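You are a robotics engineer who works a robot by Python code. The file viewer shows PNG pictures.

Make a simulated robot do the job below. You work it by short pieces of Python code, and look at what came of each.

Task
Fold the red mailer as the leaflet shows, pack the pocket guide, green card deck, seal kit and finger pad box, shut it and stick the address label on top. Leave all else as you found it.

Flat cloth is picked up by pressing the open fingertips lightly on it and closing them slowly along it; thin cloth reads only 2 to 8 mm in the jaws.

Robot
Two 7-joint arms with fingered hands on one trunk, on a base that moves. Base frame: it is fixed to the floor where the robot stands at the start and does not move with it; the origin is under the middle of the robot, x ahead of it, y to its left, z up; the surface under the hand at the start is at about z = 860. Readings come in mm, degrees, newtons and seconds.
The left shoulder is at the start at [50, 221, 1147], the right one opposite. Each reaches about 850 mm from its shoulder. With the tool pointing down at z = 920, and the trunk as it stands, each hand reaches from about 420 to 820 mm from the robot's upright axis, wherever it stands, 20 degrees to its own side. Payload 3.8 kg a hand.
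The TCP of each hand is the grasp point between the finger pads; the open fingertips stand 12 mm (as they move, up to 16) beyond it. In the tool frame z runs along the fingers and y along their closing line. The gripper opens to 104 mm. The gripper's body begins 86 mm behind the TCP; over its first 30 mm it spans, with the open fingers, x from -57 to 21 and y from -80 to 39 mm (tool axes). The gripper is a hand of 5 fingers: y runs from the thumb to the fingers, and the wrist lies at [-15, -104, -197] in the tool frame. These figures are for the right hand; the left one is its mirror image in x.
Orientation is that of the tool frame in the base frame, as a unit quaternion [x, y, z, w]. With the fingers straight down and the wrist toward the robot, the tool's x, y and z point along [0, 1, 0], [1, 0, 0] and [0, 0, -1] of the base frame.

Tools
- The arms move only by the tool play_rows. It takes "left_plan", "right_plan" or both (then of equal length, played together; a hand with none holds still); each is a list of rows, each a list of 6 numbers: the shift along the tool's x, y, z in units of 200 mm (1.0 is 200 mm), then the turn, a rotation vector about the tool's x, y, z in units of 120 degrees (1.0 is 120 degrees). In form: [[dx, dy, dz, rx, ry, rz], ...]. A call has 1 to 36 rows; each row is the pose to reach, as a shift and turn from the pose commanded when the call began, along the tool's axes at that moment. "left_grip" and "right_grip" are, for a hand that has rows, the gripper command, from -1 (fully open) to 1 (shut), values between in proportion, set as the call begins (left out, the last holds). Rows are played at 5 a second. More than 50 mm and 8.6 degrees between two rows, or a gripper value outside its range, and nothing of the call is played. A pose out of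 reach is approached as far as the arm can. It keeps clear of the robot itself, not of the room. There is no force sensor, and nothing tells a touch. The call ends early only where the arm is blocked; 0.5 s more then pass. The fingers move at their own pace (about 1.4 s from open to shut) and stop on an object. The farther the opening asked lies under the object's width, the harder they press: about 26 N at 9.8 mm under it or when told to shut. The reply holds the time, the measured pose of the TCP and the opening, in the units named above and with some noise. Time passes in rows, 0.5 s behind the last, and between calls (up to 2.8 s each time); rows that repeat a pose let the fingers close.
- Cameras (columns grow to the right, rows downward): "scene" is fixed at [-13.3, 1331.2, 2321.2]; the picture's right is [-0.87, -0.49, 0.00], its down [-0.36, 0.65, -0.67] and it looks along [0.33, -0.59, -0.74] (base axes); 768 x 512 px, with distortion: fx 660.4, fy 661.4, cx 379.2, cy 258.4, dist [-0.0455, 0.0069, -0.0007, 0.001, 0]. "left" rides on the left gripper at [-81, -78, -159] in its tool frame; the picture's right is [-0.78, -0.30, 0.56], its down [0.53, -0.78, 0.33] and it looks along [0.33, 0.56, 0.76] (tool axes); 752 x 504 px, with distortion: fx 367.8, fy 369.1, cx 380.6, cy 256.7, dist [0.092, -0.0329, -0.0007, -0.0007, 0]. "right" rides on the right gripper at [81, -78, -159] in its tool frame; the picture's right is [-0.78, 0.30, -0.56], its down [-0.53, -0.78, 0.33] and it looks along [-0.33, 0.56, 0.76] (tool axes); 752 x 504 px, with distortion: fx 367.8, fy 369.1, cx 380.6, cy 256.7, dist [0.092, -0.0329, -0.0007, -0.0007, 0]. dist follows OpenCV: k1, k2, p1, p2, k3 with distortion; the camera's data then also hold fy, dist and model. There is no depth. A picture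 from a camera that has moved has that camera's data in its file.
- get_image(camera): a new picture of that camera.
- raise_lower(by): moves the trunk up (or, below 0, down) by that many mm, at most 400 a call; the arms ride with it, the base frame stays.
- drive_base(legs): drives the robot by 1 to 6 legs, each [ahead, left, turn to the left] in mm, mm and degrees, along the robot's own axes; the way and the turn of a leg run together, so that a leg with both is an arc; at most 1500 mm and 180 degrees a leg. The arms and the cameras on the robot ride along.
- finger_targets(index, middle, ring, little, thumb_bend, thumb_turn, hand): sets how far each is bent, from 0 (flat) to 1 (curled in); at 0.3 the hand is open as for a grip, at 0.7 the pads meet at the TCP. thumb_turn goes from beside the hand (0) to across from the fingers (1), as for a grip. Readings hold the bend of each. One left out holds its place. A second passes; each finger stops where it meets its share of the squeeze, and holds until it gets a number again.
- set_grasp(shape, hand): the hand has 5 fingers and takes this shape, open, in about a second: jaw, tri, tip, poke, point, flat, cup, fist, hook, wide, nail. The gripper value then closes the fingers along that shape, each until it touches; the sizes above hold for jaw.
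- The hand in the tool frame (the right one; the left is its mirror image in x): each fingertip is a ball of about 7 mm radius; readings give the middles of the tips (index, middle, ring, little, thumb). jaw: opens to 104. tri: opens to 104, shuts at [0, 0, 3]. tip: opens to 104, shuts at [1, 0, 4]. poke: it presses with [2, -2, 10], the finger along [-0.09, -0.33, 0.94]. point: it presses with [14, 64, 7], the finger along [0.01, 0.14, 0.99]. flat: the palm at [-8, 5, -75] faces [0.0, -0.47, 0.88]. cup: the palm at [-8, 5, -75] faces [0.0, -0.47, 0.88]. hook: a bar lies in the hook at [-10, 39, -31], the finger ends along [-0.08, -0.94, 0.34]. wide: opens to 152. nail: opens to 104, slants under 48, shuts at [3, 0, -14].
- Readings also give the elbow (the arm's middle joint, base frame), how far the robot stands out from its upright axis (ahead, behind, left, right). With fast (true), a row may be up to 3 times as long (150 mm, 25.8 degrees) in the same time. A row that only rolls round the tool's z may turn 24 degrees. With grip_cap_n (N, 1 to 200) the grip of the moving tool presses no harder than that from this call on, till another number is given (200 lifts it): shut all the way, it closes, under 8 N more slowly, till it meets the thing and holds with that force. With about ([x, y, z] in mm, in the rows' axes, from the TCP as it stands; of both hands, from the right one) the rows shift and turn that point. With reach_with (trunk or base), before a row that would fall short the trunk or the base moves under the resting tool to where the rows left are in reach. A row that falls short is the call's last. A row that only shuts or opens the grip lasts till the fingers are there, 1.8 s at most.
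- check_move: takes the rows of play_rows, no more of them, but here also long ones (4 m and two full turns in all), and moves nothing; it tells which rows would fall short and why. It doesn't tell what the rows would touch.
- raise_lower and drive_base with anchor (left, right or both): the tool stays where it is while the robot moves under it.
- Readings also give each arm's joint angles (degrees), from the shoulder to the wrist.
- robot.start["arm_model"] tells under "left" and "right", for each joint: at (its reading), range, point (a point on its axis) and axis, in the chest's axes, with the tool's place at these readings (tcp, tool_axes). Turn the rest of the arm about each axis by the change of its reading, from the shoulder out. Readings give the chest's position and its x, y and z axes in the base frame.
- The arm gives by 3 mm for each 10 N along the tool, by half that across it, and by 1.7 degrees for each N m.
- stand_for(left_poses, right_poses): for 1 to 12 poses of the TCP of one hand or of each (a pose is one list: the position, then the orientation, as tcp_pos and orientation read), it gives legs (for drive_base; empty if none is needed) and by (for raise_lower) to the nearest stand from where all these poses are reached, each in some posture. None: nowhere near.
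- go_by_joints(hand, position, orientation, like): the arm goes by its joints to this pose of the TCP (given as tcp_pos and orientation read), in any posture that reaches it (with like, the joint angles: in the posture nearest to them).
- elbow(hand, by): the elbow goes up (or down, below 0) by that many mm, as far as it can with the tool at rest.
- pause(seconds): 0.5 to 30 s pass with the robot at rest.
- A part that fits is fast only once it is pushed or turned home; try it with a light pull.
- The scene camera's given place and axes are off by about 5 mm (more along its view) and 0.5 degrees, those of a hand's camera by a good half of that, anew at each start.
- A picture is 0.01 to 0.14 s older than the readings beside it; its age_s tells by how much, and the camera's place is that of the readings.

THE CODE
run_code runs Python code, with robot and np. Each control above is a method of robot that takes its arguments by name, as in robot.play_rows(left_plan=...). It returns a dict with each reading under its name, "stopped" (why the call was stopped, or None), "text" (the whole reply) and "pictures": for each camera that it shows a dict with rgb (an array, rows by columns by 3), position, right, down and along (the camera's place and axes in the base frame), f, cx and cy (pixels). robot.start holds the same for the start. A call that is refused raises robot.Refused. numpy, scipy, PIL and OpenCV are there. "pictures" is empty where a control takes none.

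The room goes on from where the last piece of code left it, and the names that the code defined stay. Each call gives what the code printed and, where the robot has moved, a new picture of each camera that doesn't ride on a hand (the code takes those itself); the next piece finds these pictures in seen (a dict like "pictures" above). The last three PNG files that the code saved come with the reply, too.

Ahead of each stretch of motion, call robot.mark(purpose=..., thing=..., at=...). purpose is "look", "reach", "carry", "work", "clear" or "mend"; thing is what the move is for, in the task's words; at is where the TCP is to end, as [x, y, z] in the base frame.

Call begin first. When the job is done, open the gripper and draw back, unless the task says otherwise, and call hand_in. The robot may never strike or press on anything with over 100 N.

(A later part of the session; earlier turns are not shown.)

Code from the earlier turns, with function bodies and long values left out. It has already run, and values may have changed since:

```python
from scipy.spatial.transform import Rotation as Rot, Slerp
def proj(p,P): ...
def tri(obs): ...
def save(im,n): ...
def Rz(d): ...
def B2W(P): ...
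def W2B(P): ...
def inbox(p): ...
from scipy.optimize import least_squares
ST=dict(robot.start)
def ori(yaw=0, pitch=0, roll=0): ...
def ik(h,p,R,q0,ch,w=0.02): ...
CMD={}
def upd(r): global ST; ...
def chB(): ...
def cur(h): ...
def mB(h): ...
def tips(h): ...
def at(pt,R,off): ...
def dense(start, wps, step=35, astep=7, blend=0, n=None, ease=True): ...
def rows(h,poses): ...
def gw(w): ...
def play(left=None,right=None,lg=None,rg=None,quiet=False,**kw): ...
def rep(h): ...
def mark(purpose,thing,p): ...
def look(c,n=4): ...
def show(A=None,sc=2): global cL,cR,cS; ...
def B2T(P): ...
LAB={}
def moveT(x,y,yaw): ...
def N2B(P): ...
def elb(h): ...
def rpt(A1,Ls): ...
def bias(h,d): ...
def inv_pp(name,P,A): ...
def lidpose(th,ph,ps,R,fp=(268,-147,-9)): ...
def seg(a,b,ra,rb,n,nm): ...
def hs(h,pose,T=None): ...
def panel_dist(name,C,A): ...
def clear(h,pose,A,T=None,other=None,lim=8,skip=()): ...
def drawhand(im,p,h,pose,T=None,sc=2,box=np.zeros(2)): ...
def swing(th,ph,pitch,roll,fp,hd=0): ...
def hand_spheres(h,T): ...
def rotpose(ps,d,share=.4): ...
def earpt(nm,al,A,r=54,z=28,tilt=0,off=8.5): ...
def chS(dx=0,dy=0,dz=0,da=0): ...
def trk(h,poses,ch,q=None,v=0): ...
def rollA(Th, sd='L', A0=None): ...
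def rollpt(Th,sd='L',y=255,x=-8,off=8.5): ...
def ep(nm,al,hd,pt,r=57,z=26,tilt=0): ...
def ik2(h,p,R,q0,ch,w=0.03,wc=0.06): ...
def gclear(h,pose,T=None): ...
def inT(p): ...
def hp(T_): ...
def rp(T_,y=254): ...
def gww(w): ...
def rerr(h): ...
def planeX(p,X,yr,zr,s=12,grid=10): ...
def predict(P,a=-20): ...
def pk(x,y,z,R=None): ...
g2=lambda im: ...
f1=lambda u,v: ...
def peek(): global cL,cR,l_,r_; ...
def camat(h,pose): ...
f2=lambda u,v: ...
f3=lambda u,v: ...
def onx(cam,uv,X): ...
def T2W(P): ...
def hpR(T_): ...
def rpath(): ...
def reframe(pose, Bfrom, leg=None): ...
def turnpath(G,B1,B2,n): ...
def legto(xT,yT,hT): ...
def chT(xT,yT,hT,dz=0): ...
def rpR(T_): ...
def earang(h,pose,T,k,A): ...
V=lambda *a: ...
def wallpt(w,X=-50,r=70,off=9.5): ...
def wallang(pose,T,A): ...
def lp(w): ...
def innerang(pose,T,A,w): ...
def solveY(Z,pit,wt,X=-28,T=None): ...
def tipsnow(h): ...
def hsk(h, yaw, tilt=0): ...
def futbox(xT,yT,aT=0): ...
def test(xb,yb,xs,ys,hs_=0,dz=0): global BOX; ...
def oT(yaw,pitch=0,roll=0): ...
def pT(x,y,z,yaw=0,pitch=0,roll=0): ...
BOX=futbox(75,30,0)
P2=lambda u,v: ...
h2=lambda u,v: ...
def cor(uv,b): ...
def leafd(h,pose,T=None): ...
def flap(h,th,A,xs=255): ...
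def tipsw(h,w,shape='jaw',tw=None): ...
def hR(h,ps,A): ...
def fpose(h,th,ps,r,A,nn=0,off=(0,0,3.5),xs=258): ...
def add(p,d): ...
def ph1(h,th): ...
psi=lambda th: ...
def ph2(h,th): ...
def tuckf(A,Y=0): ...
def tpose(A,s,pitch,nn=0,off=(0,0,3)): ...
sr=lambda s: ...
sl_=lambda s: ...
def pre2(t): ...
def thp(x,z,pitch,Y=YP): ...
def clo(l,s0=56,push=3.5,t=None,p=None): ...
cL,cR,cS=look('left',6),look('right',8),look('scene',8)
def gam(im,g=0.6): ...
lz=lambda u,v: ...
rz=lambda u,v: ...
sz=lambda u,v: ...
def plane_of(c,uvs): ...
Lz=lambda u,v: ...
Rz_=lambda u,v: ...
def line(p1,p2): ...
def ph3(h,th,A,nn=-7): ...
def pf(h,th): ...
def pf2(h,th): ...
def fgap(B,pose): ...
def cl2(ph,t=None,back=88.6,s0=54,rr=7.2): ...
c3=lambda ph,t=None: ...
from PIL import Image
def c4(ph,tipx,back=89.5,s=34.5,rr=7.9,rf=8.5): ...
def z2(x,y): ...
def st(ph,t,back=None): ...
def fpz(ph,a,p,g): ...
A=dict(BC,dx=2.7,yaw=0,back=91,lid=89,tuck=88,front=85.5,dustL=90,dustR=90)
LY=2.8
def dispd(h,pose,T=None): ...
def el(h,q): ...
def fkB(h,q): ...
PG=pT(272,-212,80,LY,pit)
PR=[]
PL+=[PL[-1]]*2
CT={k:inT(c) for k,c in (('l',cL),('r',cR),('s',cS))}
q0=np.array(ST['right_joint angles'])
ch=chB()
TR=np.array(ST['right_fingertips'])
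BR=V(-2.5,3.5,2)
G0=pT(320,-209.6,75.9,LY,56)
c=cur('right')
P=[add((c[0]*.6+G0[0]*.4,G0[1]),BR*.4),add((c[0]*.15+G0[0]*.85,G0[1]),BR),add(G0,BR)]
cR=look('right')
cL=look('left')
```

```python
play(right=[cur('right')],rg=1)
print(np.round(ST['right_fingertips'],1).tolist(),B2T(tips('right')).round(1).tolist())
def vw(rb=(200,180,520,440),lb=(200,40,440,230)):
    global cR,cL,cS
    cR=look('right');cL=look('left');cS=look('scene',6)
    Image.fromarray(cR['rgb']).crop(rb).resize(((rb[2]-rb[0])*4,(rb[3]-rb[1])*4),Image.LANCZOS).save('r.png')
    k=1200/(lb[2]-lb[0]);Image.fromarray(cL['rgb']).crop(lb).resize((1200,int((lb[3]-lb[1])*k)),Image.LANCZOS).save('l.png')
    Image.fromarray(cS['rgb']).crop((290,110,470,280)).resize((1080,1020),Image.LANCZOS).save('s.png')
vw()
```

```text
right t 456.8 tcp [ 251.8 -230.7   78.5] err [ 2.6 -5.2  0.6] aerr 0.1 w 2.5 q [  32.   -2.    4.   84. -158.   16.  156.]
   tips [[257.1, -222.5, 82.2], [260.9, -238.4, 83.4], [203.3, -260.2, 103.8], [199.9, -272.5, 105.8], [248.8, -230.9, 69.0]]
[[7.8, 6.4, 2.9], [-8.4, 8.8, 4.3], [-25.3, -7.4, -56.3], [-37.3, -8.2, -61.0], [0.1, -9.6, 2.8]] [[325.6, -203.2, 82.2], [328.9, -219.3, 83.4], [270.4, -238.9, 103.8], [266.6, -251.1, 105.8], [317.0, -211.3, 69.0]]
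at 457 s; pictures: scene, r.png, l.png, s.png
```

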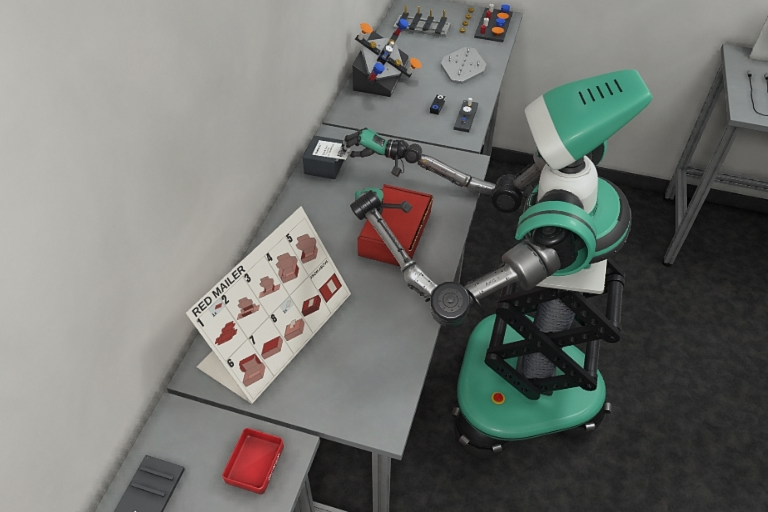

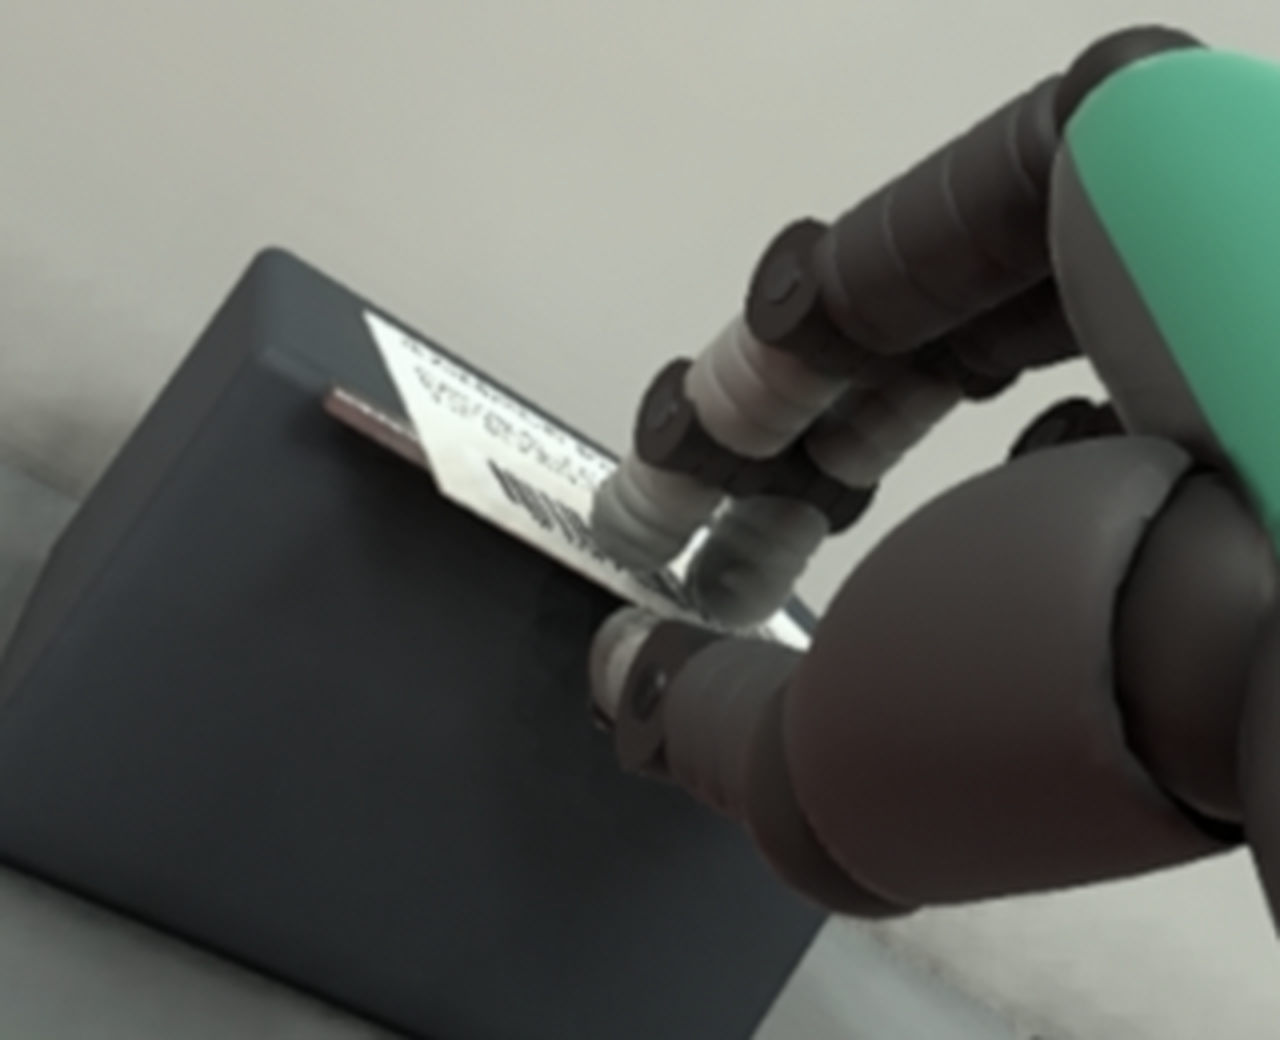

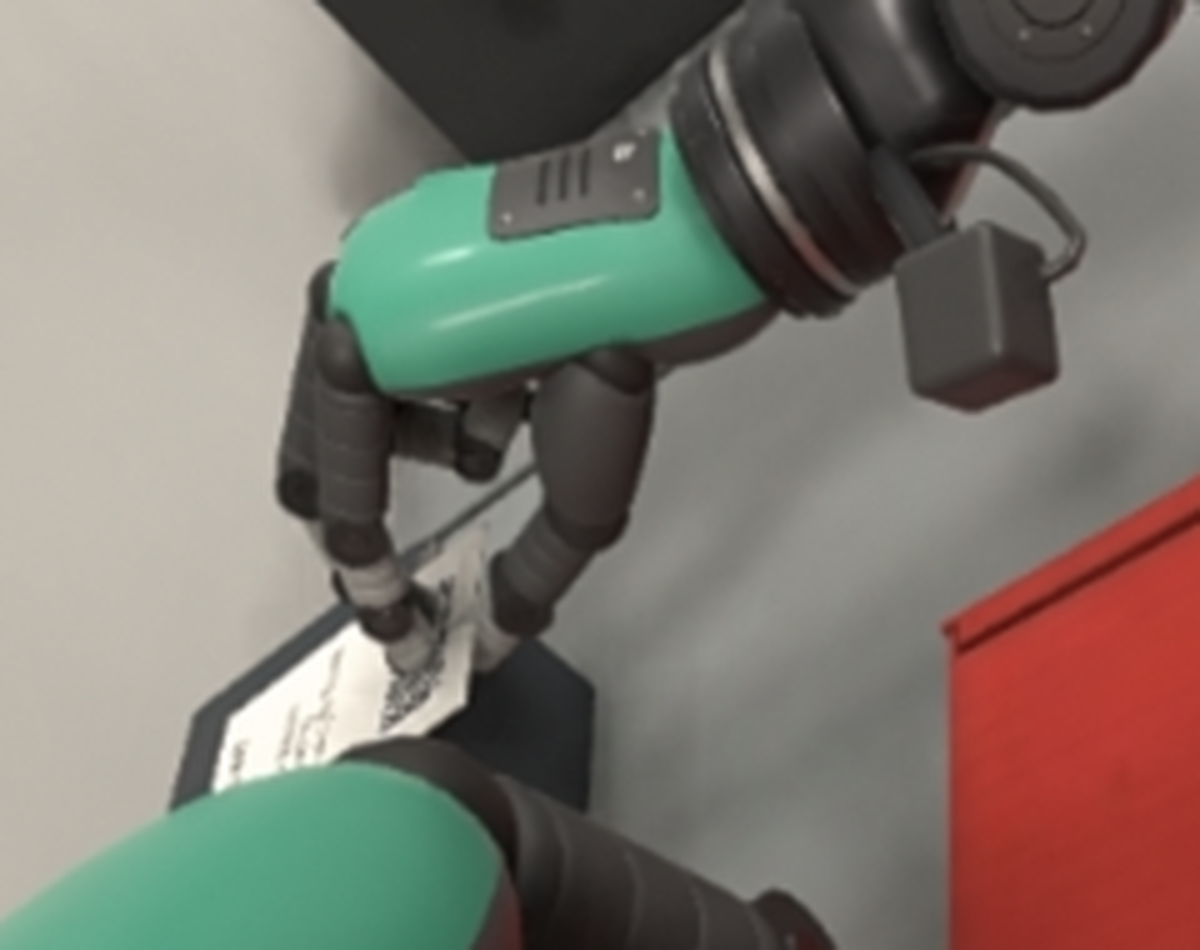

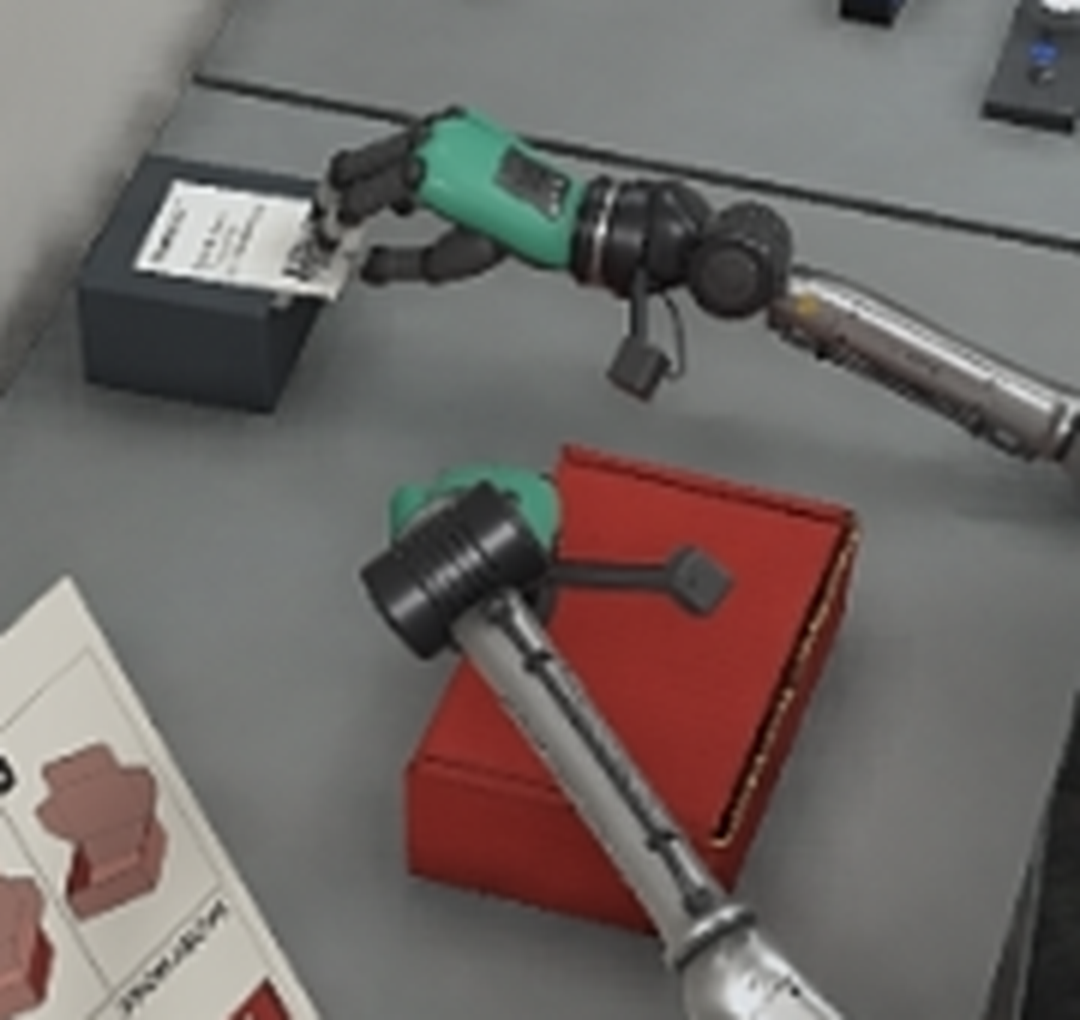

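```python
c=cur('right');d=lambda x,z:add(c,oT(LY)@V(0,x,0)+V(0,0,z))
P=[d(-2,3),d(-6,9),d(-12,17),d(-19,26)]
mark('carry','address label',P[-1][0])
play(right=P)
print(np.round(ST['right_fingertips'],1).tolist(),B2T(tips('right')).round(1).tolist())
vw()
```

```text
right t 458.1 tcp [ 231.7 -230.3  104. ] err [ 1.4 -3.1  0.1] aerr 0.2 w 0.1 q [  30.   -2.    4.   92. -162.   21.  160.]
   tips [[235.8, -220.2, 105.8], [236.7, -240.7, 107.3], [178.2, -260.1, 134.6], [173.4, -273.1, 138.1], [229.9, -229.6, 98.0]]
[[9.7, 4.2, 3.1], [-10.8, 5.0, 1.5], [-25.0, -5.6, -63.5], [-37.5, -6.0, -70.4], [0.8, -6.0, 1.9]] [[304.4, -200.1, 105.8], [304.5, -220.7, 107.3], [245.4, -237.9, 134.6], [240.1, -250.7, 138.1], [298.2, -209.3, 98.0]]
at 458 s; pictures: scene, r.png, l.png, s.png
```

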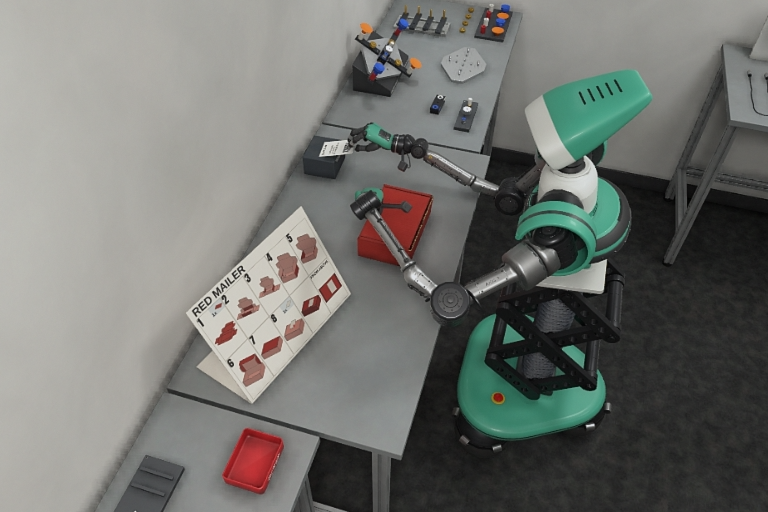

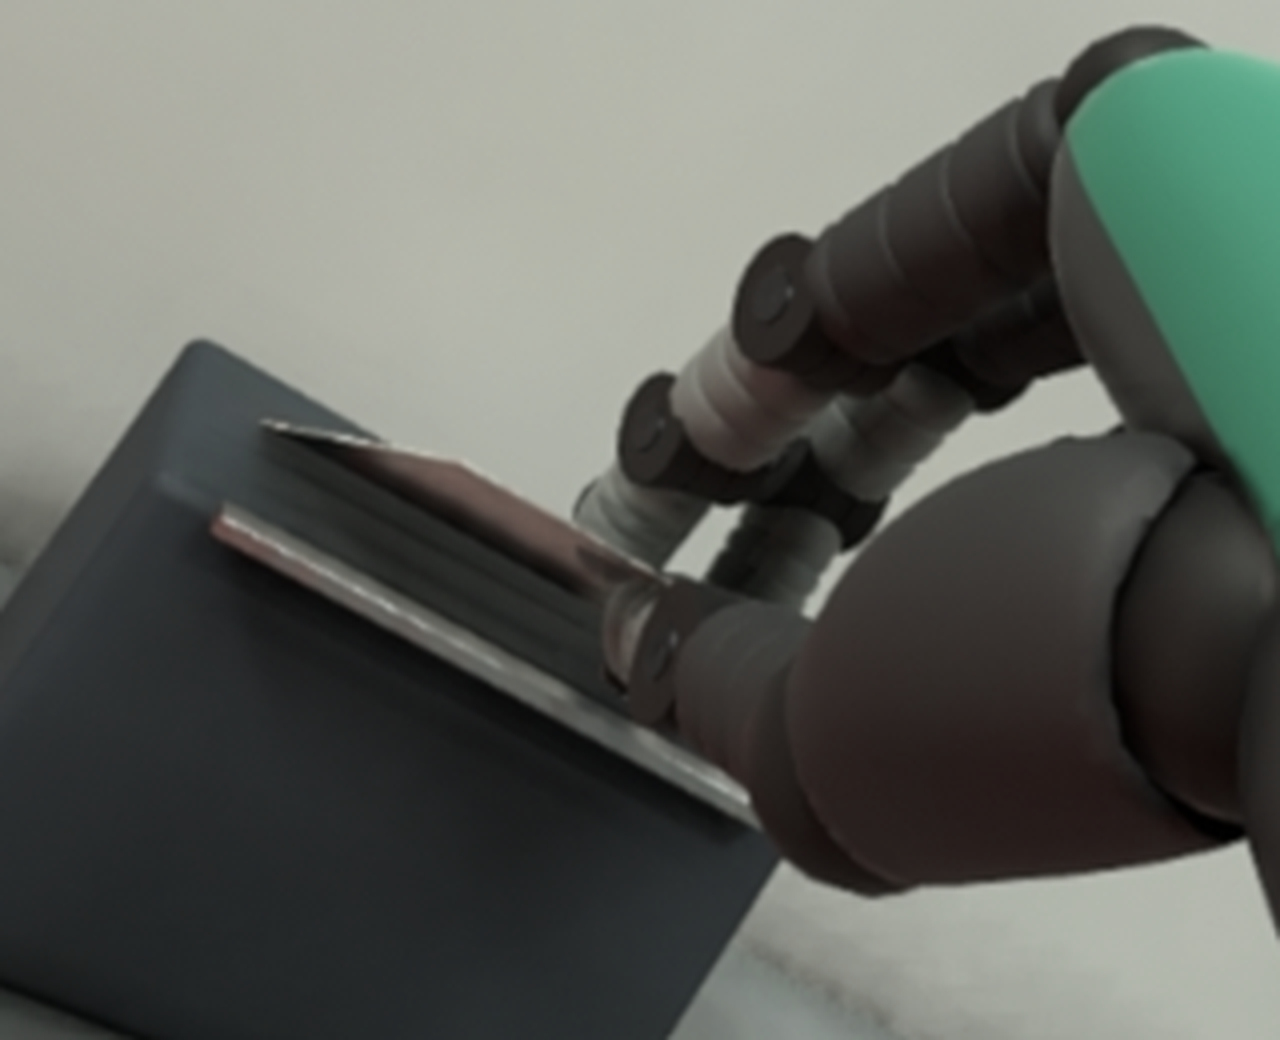

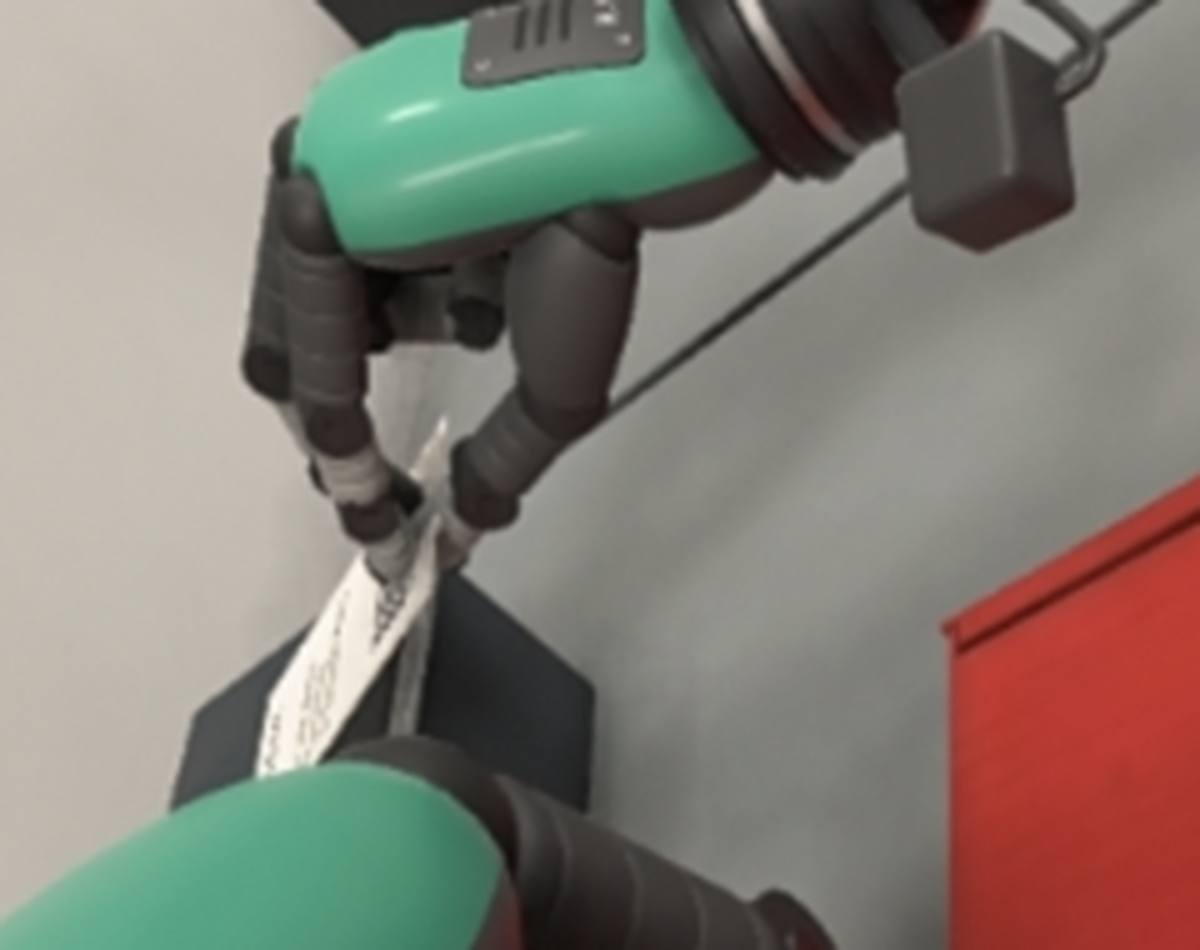

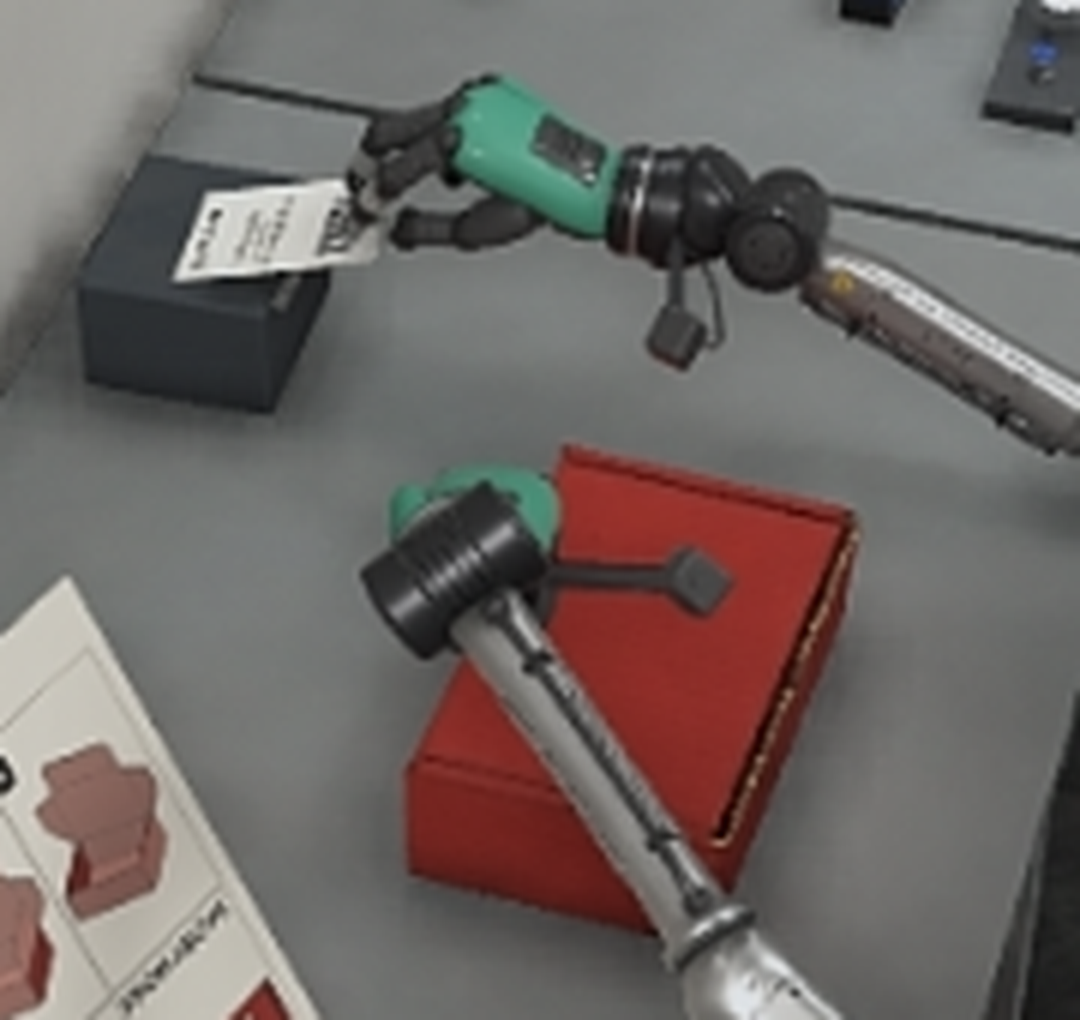

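```python
c=cur('right');d=lambda x,z:add(c,oT(LY)@V(0,x,0)+V(0,0,z))
P=[d(-4,12),d(-11,34),d(-18,54),d(-21,62)]
print(robot.check_move(right_plan=rows('right',P))['text'][:100])
mark('carry','address label',P[-1][0])
play(right=P)
print(np.round(ST['right_fingertips'],1).tolist(),B2T(tips('right')).round(1).tolist())
vw(lb=(200,0,440,190))
```

```text
every row is in reach
right fingertips at the last pose, as now bent (base frame): [[886.0, -87.0, 1
right t 459.4 tcp [ 210.2 -230.   163.2] err [ 0.8 -1.  -2.7] aerr 0.3 w 0.1 q [  32.  -12.   11.  102. -164.   34.  152.]
   tips [[214.4, -221.5, 164.8], [215.4, -235.2, 165.3], [155.6, -260.0, 195.6], [151.9, -271.4, 199.0], [209.7, -228.4, 157.2]]
[[8.2, 4.1, 3.2], [-5.6, 4.4, 2.8], [-25.1, -5.3, -65.3], [-36.1, -5.1, -71.1], [1.7, -5.2, 3.1]] [[283.0, -200.6, 164.8], [283.5, -214.4, 165.3], [222.8, -237.0, 195.6], [218.7, -248.2, 199.0], [278.0, -207.4, 157.2]]
at 459 s; pictures: scene, r.png, l.png, s.png
```

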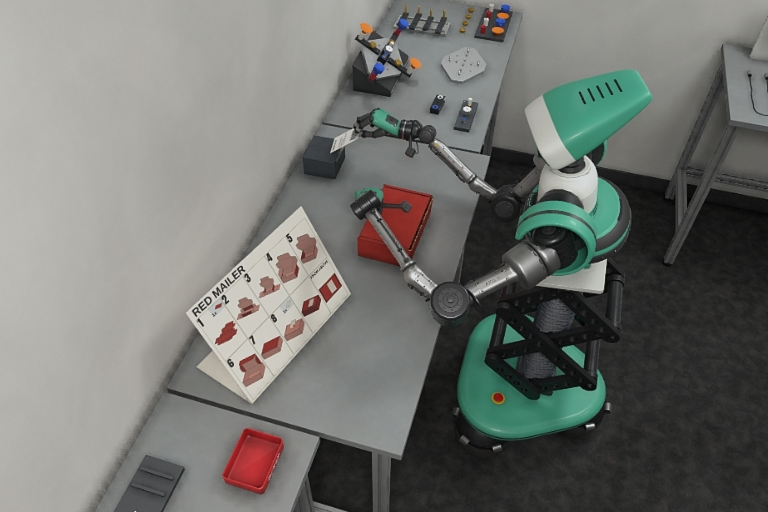

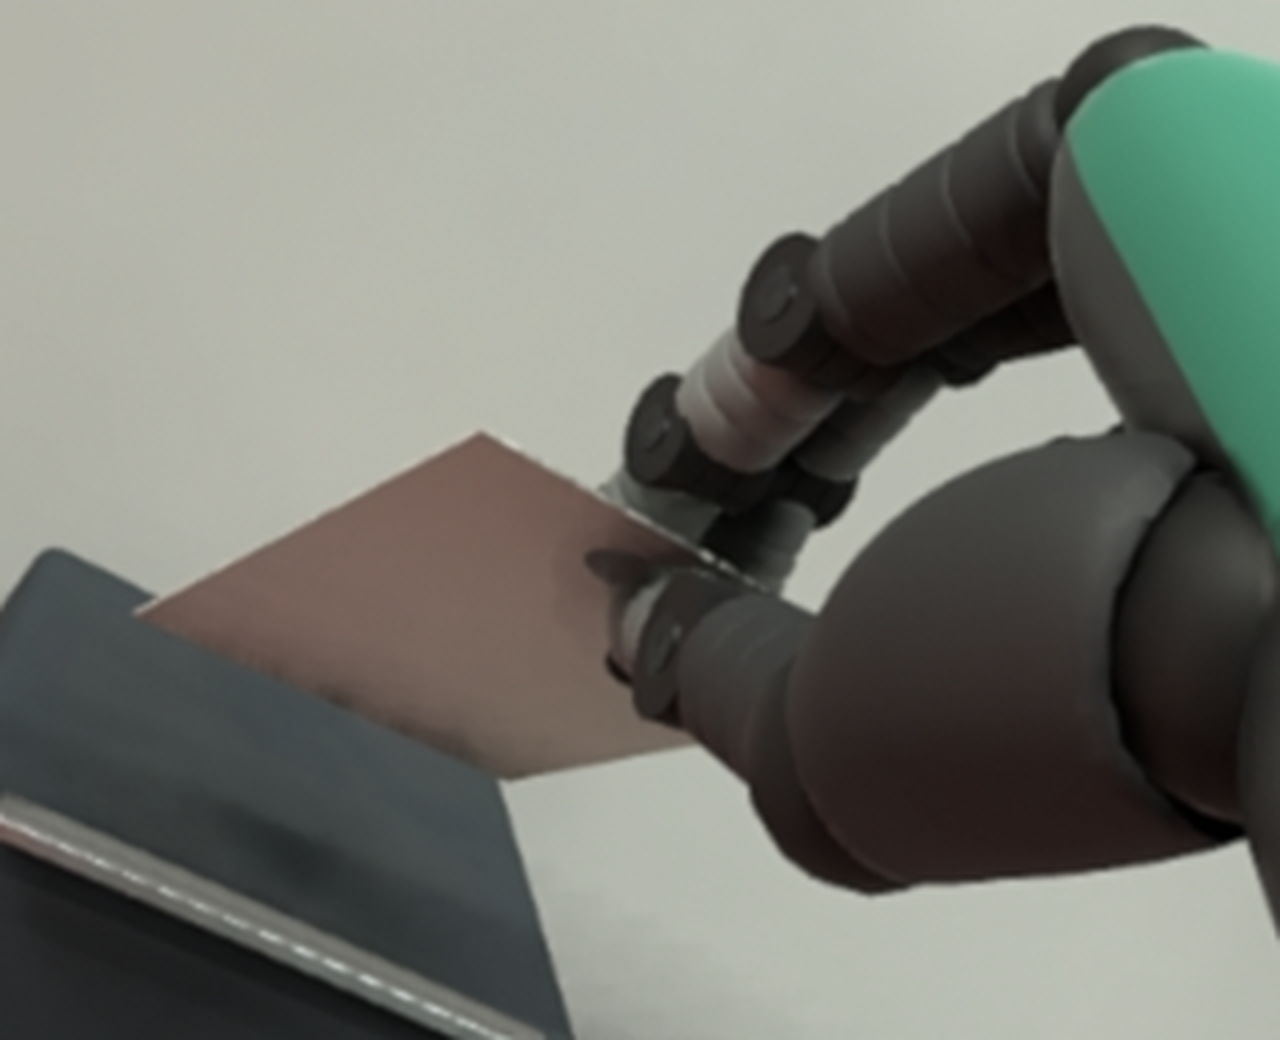

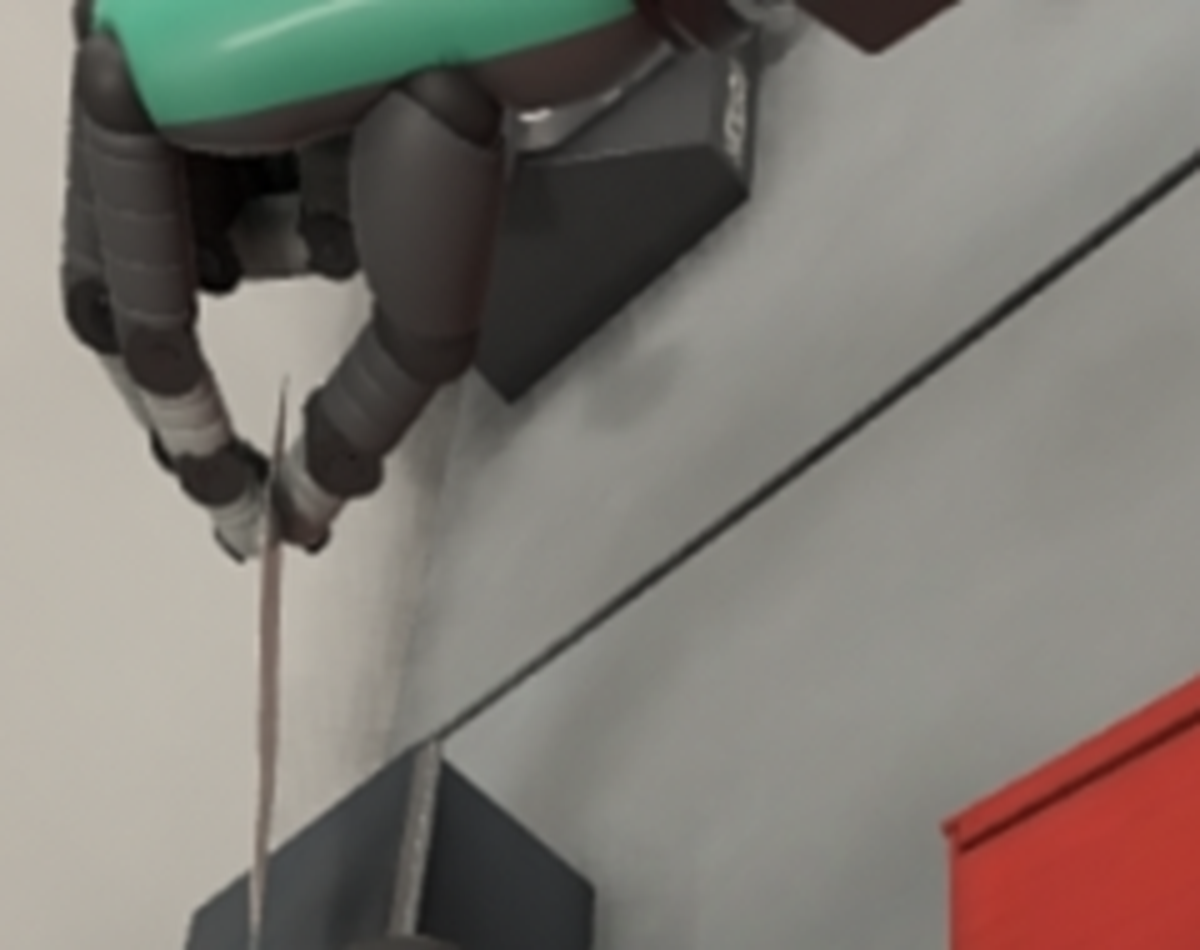

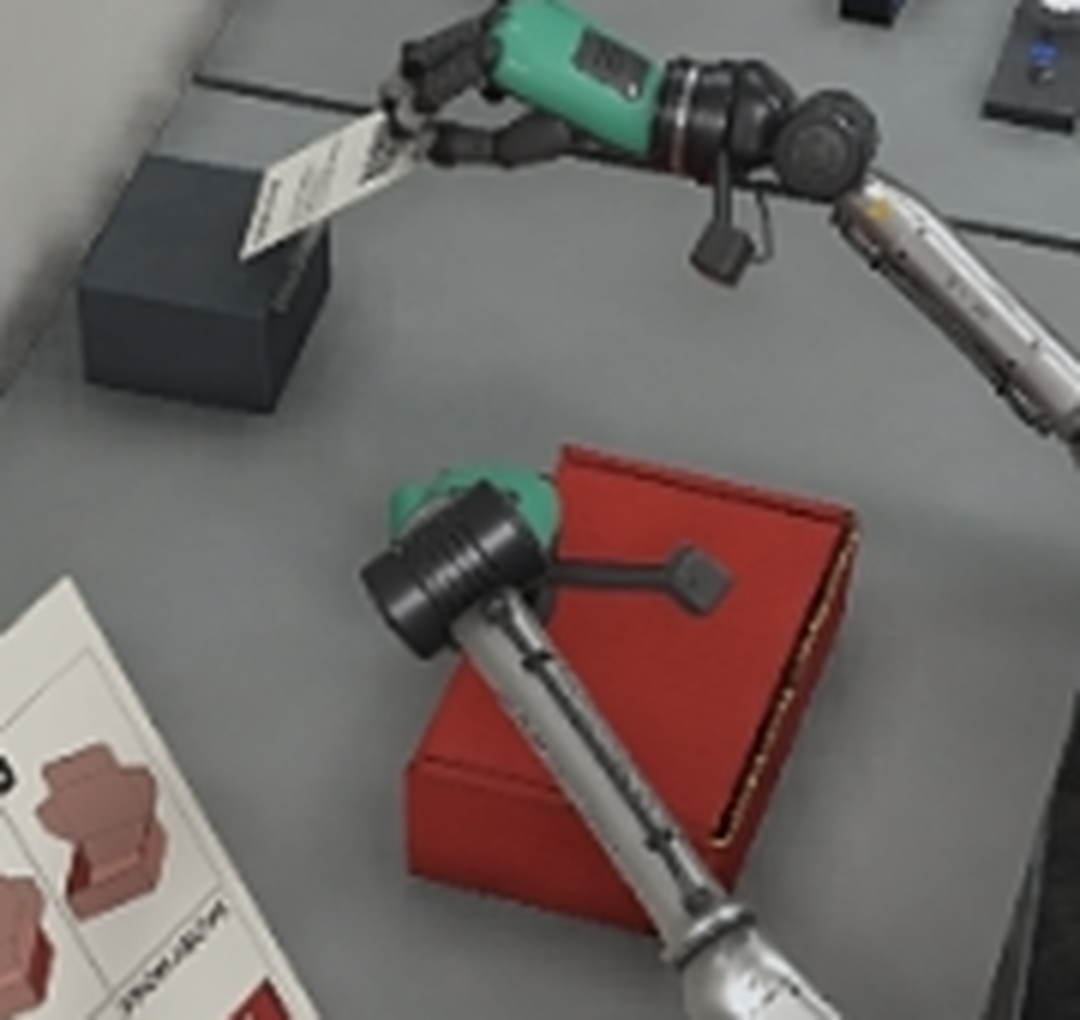

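```python
CB={k:inbox(c) for k,c in (('l',cL),('r',cR),('s',cS))}
r_=lambda x,y:(200+x/4-.5,180+y/4-.5);s_=lambda x,y:(290+x/6-.5,110+y/6-.5);l_=lambda x,y:(200+x/5-.5,y/5-.5)
p,R=mB('right')
def labpts(x):
    # x: near-edge centre (tool frame), rotvec; label 112 x 77 along local z (length) and x (width)
    M=Rot.from_rotvec(np.radians(x[3:6])).as_matrix()
    return x[:3]+np.array([[38.3,0,0],[-38.3,0,0],[38.3,0,112],[-38.3,0,112]])@M.T
O=[('r',2,r_(134,614)),('r',3,r_(510,779)),('r',0,r_(481,432)),('s',2,s_(240,261)),('s',3,s_(270,165)),('l',1,l_(286,378)),('l',0,l_(268,513))]
f=lambda x:np.concatenate([proj(CB[c],p+R@labpts(x)[i])-uv for c,i,uv in O])
s=least_squares(f,[0,0,-12,8,0,0.]);print(s.x.round(1),s.fun.round(1));XL=s.x
print(labpts(XL).round(1),(p+labpts(XL)@R.T).round(1))
print(tri([(CB['r'],O[0][2]),(CB['s'],O[3][2])]),tri([(CB['r'],O[1][2]),(CB['s'],O[4][2])]),tri([(CB['r'],O[2][2]),(CB['l'],O[6][2])]))
TR=np.array(ST['right_fingertips'])
for pit in (62,56,50,44,38):
    C,r,n=hs('right',(V(0,0,0),ori(0,pit)),TR);z=C[:,2]-r;i=np.argsort(z)[:3];print(pit,[(n[k],round(z[k]),round(C[k,0])) for k in i])
```

```text
[  0.1  -5.  -15.2   1.3   4.6  -3.9] [-2.  -1.5  1.4  0.5  1.5  0.6  1.8 -0.3  1.1  0.7 -0.  -2.1 -0.6  4.6]
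[[ 38.2  -7.5 -18.3]
 [-38.   -2.4 -12.1]
 [ 47.  -10.3  93.3]
 [-29.2  -5.2  99.5]] [[ 187.6 -193.7  167.3]
 [ 202.2 -268.9  168. ]
 [ 277.2 -177.   102.1]
 [ 291.7 -252.2  102.9]]
(array([ 284.18, -178.48,   98.78]), [np.float64(1.3186882466332126), np.float64(0.24139241136546893)]) (array([ 296.46, -253.35,  102.09]), [np.float64(1.6835224693030824), np.float64(0.3714678593835424)]) (array([ 181.85, -192.29,  169.24]), [np.float64(3.2448663488997624), np.float64(1.491810033754738)])
62 [('wrist', -37, -223), ('wrist', -31, -192), ('wrist', -25, -161)]
56 [('wrist', -14, -221), ('thumbT', -14, 0), ('wrist', -11, -190)]
50 [('thumbT', -14, -1), ('thumbT', -10, -11), ('thumbM', -9, -17)]
44 [('thumbT', -14, -2), ('thumbT', -9, -11), ('indexT', -7, 5)]
38 [('thumbT', -14, -2), ('thumbT', -8, -11), ('indexT', -7, 5)]
at 459 s; pictures: none, as the robot has not moved
```

```python
LT=labpts(XL);ML=Rot.from_rotvec(np.radians(XL[3:6])).as_matrix()
FAR=LT[2:].mean(0)+ML[:,2]*3
def layp(far,slope):
    R=ori(0,90-slope)@ML.T;return at(far,R,FAR)
PRE=layp(V(59,-21.5,76+32),38);print(PRE[0].round(1))
q0=np.array(ST['right_joint angles']);ch=chB();oth=hs('left',cur('left'),np.array(ST['left_fingertips']))
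for g in ([26,13,-59,132,-45,-87,51],[10,2,-50,132,-53,-73,39],[40,25,-70,132,-40,-95,60]):
    q1,e=ik('right',PRE[0],PRE[1],np.array(g,float),ch);print(q1.round(),round(e,2),el('right',q1).round())
    for s in np.linspace(0,1,9)[1:]:
        P=fkB('right',q0+(q1-q0)*s);L=P[0]+LT@P[1].T
        print('  ',P[0].round(),L[2:].mean(0).round(),'labmin',L[:,2].min().round(),'dl',np.linalg.norm(L[:,None]-oth[0],axis=2).min().round(),clear('right',P,A,TR,other=oth,lim=30))
for z,sl in ((0,38),(0,30),(0,20)):
    P=layp(V(59,-21.5,76),sl);P=(P[0],PRE[1]);q,e=ik('right',P[0],P[1],q1,ch);print(P[0].round(),q.round(),e)
P=(V(-75,-25,95),PRE[1]);q,e=ik('right',P[0],P[1],q1,ch);print(P[0].round(),q.round(),e)
```

```text
[-16.6 -23.1 173.7]
[ 33.  10. -60. 128. -55. -87.  53.] 0.0 [-300. -284.   27.]
   [ 193. -177.  269.] [ 283. -160.  238.] labmin 232.0 dl 232.0 {}
   [ 151. -137.  349.] [ 246. -118.  346.] labmin 337.0 dl 217.0 {}
   [ 105. -115.  398.] [199. -97. 414.] labmin 385.0 dl 226.0 {}
   [  69. -104.  412.] [163. -92. 435.] labmin 401.0 dl 231.0 {}
   [ 50. -94. 393.] [146. -86. 409.] labmin 379.0 dl 214.0 {}
   [ 40. -75. 343.] [137. -69. 338.] labmin 329.0 dl 167.0 {}
   [ 23. -48. 266.] [114. -42. 233.] labmin 226.0 dl 85.0 {}
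   [-17. -23. 174.] [ 57. -21. 110.] labmin 110.0 dl 45.0 {}
[ 17.  -1. -51. 128. -64. -72.  44.] 0.0 [-374. -233.    2.]
   [ 193. -180.  239.] [ 281. -163.  203.] labmin 197.0 dl 226.0 {}
   [ 160. -141.  300.] [ 255. -125.  287.] labmin 279.0 dl 198.0 {}
   [ 121. -119.  340.] [ 218. -106.  343.] labmin 327.0 dl 190.0 {}
   [  88. -108.  354.] [ 185. -102.  363.] labmin 345.0 dl 188.0 {}
   [  65. -101.  341.] [ 162. -100.  344.] labmin 332.0 dl 174.0 {}
   [ 47. -86. 303.] [143. -88. 289.] labmin 284.0 dl 139.0 {}
   [ 24. -59. 244.] [113. -60. 206.] labmin 202.0 dl 89.0 {}
   [-17. -23. 174.] [ 57. -21. 110.] labmin 110.0 dl 45.0 {}
[ 46.  16. -68. 128. -46. -97.  61.] 0.0 [-247. -313.   67.]
   [ 190. -171.  293.] [ 282. -151.  267.] labmin 262.0 dl 233.0 {}
   [ 140. -127.  388.] [ 234. -102.  394.] labmin 376.0 dl 233.0 {}
   [  85. -101.  443.] [175. -77. 470.] labmin 430.0 dl 255.0 {}
   [ 48. -88. 456.] [137. -68. 490.] labmin 442.0 dl 263.0 {}
   [ 33. -73. 432.] [126. -56. 457.] labmin 414.0 dl 243.0 {}
   [ 30. -52. 372.] [126. -35. 374.] labmin 355.0 dl 186.0 {}
   [ 19. -29. 282.] [110. -15. 251.] labmin 242.0 dl 74.0 {}
   [-17. -23. 174.] [ 57. -21. 110.] labmin 110.0 dl 45.0 {}
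[-17. -23. 142.] [ 44.  18. -71. 126. -49. -95.  66.] 0.0013556014010616259
[-25. -23. 131.] [ 43.  19. -73. 126. -50. -96.  67.] 0.0018507769101381505
[-33. -23. 115.] [ 41.  20. -75. 125. -52. -96.  69.] 0.002523354775121156
[-75. -25.  95.] [  38.   21.  -81.  128.  -59. -100.   71.] 0.0037729396391933843
at 459 s; pictures: none, as the robot has not moved
```

```python
q1,e=ik('right',PRE[0],PRE[1],np.array([22,3,-54,128,-61,-77,47.]),ch);print(q1.round(),e)
pw=B2W(PRE[0]);Rw=Rz(BOX['a'])@PRE[1]
mark('carry','address label',PRE[0])
r=upd(robot.go_by_joints(hand='right',position=[float(x) for x in pw],orientation=[float(x) for x in Rot.from_matrix(Rw).as_quat()],like=[float(x) for x in q1]))
print(r['text'][:300]);CMD['right']=(pw,Rw);rep('right');print(np.round(ST['right_fingertips'],1).tolist(),W2B(ST['right_elbow']).round())
vw(rb=(120,180,520,480),lb=(320,40,752,460))
```

```text
[ 22.   3. -54. 128. -61. -77.  47.] 0.0001499244822161528
Traceback (most recent call last):
  File "code324", line 4, in <module>
    r=upd(robot.go_by_joints(hand='right',position=[float(x) for x in pw],orientation=[float(x) for x in Rot.from_matrix(Rw).as_quat()],like=[float(x) for x in q1]))
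          ~~~~~~~~~~~~~~~~~~^^^^^^^^^^^^^^^^^^^^^^^^^^^^^^^^^^^^^^^^^^^^^^^^^^^^^^^^^^^^^^^^^^^^^^^^^^^^^^^^^^^^^^^^^^^^^^^^^^^^^^^^^^^^^^^^^^^^^^^^^^^^^^^^^^^^^^^^
Refused: it found no way there; nothing moved
at 459 s; pictures: scene
```

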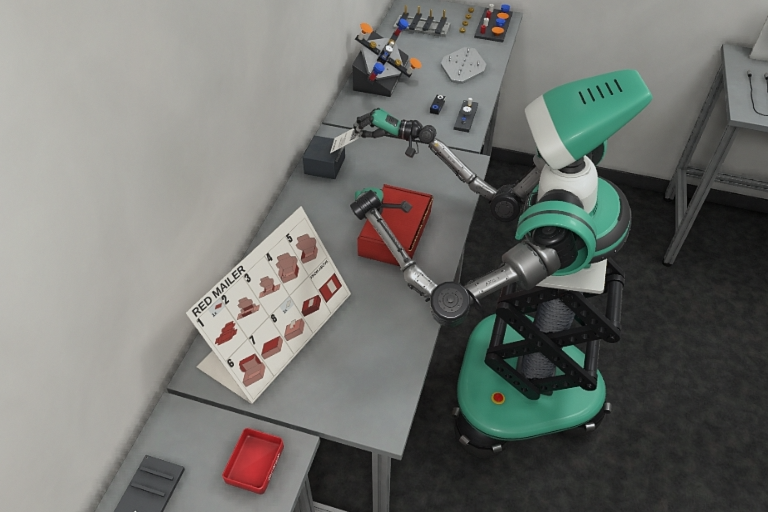

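```python
print(robot.check_move(right_plan=rows('right',[PRE]))['text'][:900])
for tgt in (V(150,-190,175),V(110,-150,175),V(70,-110,178)):
  for pit in (58,66):
    P1=(tgt,ori(0,pit)@ML.T)
    for g in ([15,0,-10,110,-30,-40,20],[22,15,-25,110,-35,-50,45]):
        q1,e=ik('right',P1[0],P1[1],np.array(g,float),ch);dev=0;zm=999
        u=P1[0]-mB('right')[0];u/=np.linalg.norm(u)
        for s in np.linspace(0,1,13)[1:]:
            P=fkB('right',q0+(q1-q0)*s);d=P[0]-P1[0];dev=max(dev,np.linalg.norm(d-u*(d@u)));zm=min(zm,(P[0]+LT@P[1].T)[:,2].min())
        print(tgt,pit,q1.round(),round(e,1),el('right',q1).round(),'dev',round(dev),'labmin',round(zm))
```

```text
right hand would fall short: row 1 (row 1: the arm would meet the robot's body; short by 297.0 mm and 11.0 degrees; another posture of the arm reaches the last pose; with reach_with the robot looks for a place from which the rows are in reach)
right fingertips at the last pose, as now bent (base frame): [[628.0, 72.0, 1035.0], [630.0, 57.0, 1035.0], [571.0, 33.0, 1068.0], [567.0, 21.0, 1071.0], [622.0, 64.0, 1028.0]]
[ 150. -190.  175.] 58 [ 20.  -5.  -9. 115. -33. -35.  24.] 0.0 [-346. -234.    9.] dev 120 labmin 119
[ 150. -190.  175.] 58 [ 26.  15. -21. 115. -37. -46.  48.] 0.0 [-320. -328.   24.] dev 147 labmin 119
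[ 150. -190.  175.] 66 [ 16. -11.  -5. 113. -40. -19.  26.] 0.0 [-367. -203.    8.] dev 84 labmin 130
[ 150. -190.  175.] 66 [ 22.  13. -20. 113. -52. -36.  60.] 0.0 [-338. -319.   15.] dev 115 labmin 131
[ 110. -150.  175.] 58 [ 14. -10. -15. 121. -42. -36.  26.] 0.0 [-381. -206.    5.] dev 118 labmin 119
[ 110. -150.  175.] 58 [ 22.  12. -26. 121. -44. -51.  48.] 0.0 [-339. -309.   13.] dev 158 labmin 119
[ 110. -150.  175.] 66 [  8. -19. -11. 118. -49. -18.  26.] 0.0 [-409. -165.   12.] dev 76 labmin 126
[ 110. -150.  175.] 66 [ 19.  12. -27. 118. -58. -43.  61.] 0.0 [-354. -312.    9.] dev 129 labmin 131
[  70. -110.  178.] 58 [  8. -12. -24. 125. -53. -39.  30.] 0.0 [-412. -190.    4.] dev 113 labmin 122
[  70. -110.  178.] 58 [ 19.   8. -33. 125. -51. -56.  48.] 0.0 [-353. -289.    6.] dev 165 labmin 122
[  70. -110.  178.] 66 [  5. -11. -24. 123. -68. -29.  46.] 0.0 [-426. -198.    1.] dev 85 labmin 130
[  70. -110.  178.] 66 [ 17.  11. -35. 123. -64. -50.  61.] 0.0 [-364. -303.    5.] dev 142 labmin 134
at 459 s; pictures: scene
```

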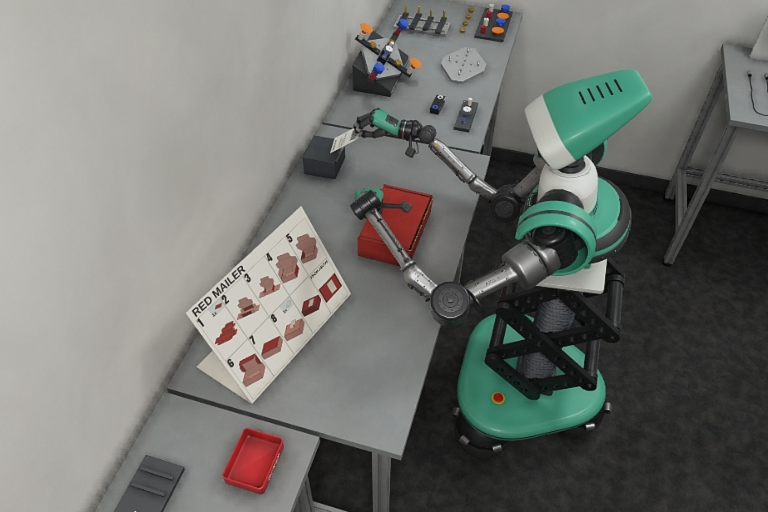

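```python
P1=(V(70,-112,180),ori(0,62)@ML.T)
q1,e=ik('right',P1[0],P1[1],np.array([20,13,-36,124,-56,-55,57.]),ch);print(q1.round(),e)
pw=B2W(P1[0]);Rw=Rz(BOX['a'])@P1[1]
mark('carry','address label',PRE[0])
r=upd(robot.go_by_joints(hand='right',position=[float(x) for x in pw],orientation=[float(x) for x in Rot.from_matrix(Rw).as_quat()],like=[float(x) for x in q1]))
print(r['text'][:200]);CMD['right']=(pw,Rw);rep('right');print(np.round(ST['right_fingertips'],1).tolist(),W2B(ST['right_elbow']).round())
P=dense(cur('right'),[PRE],step=30,astep=5)
print(robot.check_move(right_plan=rows('right',P+[(V(-20,-23,140),PRE[1]),(V(-38,-23,94),PRE[1]),(V(-75,-23,96),PRE[1])]))['text'][:400])
vw(rb=(120,180,520,480),lb=(320,0,752,460))
```

```text
[ 20.  13. -36. 124. -56. -56.  56.] 0.00035117575605494815
Traceback (most recent call last):
  File "code326", line 5, in <module>
    r=upd(robot.go_by_joints(hand='right',position=[float(x) for x in pw],orientation=[float(x) for x in Rot.from_matrix(Rw).as_quat()],like=[float(x) for x in q1]))
          ~~~~~~~~~~~~~~~~~~^^^^^^^^^^^^^^^^^^^^^^^^^^^^^^^^^^^^^^^^^^^^^^^^^^^^^^^^^^^^^^^^^^^^^^^^^^^^^^^^^^^^^^^^^^^^^^^^^^^^^^^^^^^^^^^^^^^^^^^^^^^^^^^^^^^^^^^^
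Refused: it found no way there; nothing moved
at 459 s; pictures: scene
```

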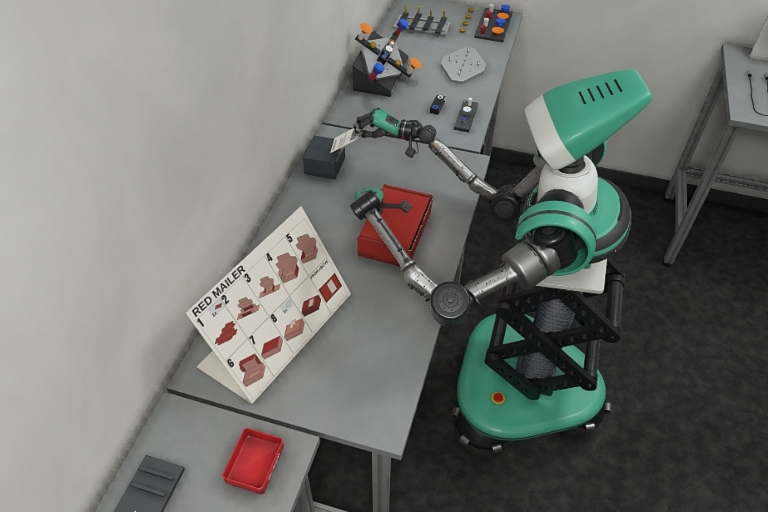

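```python
print(ST['right_joint angles'],W2B(ST['right_elbow']).round(),ch[0].round())
c=cur('right')
for yaw,pit,dp in ((20,62,V(-15,15,5)),(30,66,V(-20,40,8)),(25,70,V(-20,25,10)),(35,60,V(-30,60,8))):
    P=dense(c,[(c[0]+dp,ori(yaw,pit))],step=30,astep=7)
    Q,E=trk('right',P,ch);print(yaw,pit,Q[-1].round(),el('right',Q[-1]).round(),E.max().round(1),robot.check_move(right_plan=rows('right',P))['text'].split('\n')[0][:200])
```

```text
[31.6, -12.1, 11.2, 102.2, -164.1, 34.3, 151.6] [-295. -201.   35.] [-483.  -46.  292.]
20 62 [  29.    5.    5.  101. -129.   31.  140.] [-305. -287.   25.] 0.0 every row is in reach
30 66 [  30.    7.    5.   96. -105.   34.  122.] [-298. -297.   29.] 0.0 every row is in reach
25 70 [ 27.   9.   3.  97. -99.  25. 117.] [-311. -310.   25.] 0.0 every row is in reach
35 60 [  32.    5.    6.   97. -113.   44.  130.] [-288. -289.   34.] 0.0 every row is in reach
at 459 s; pictures: scene
```

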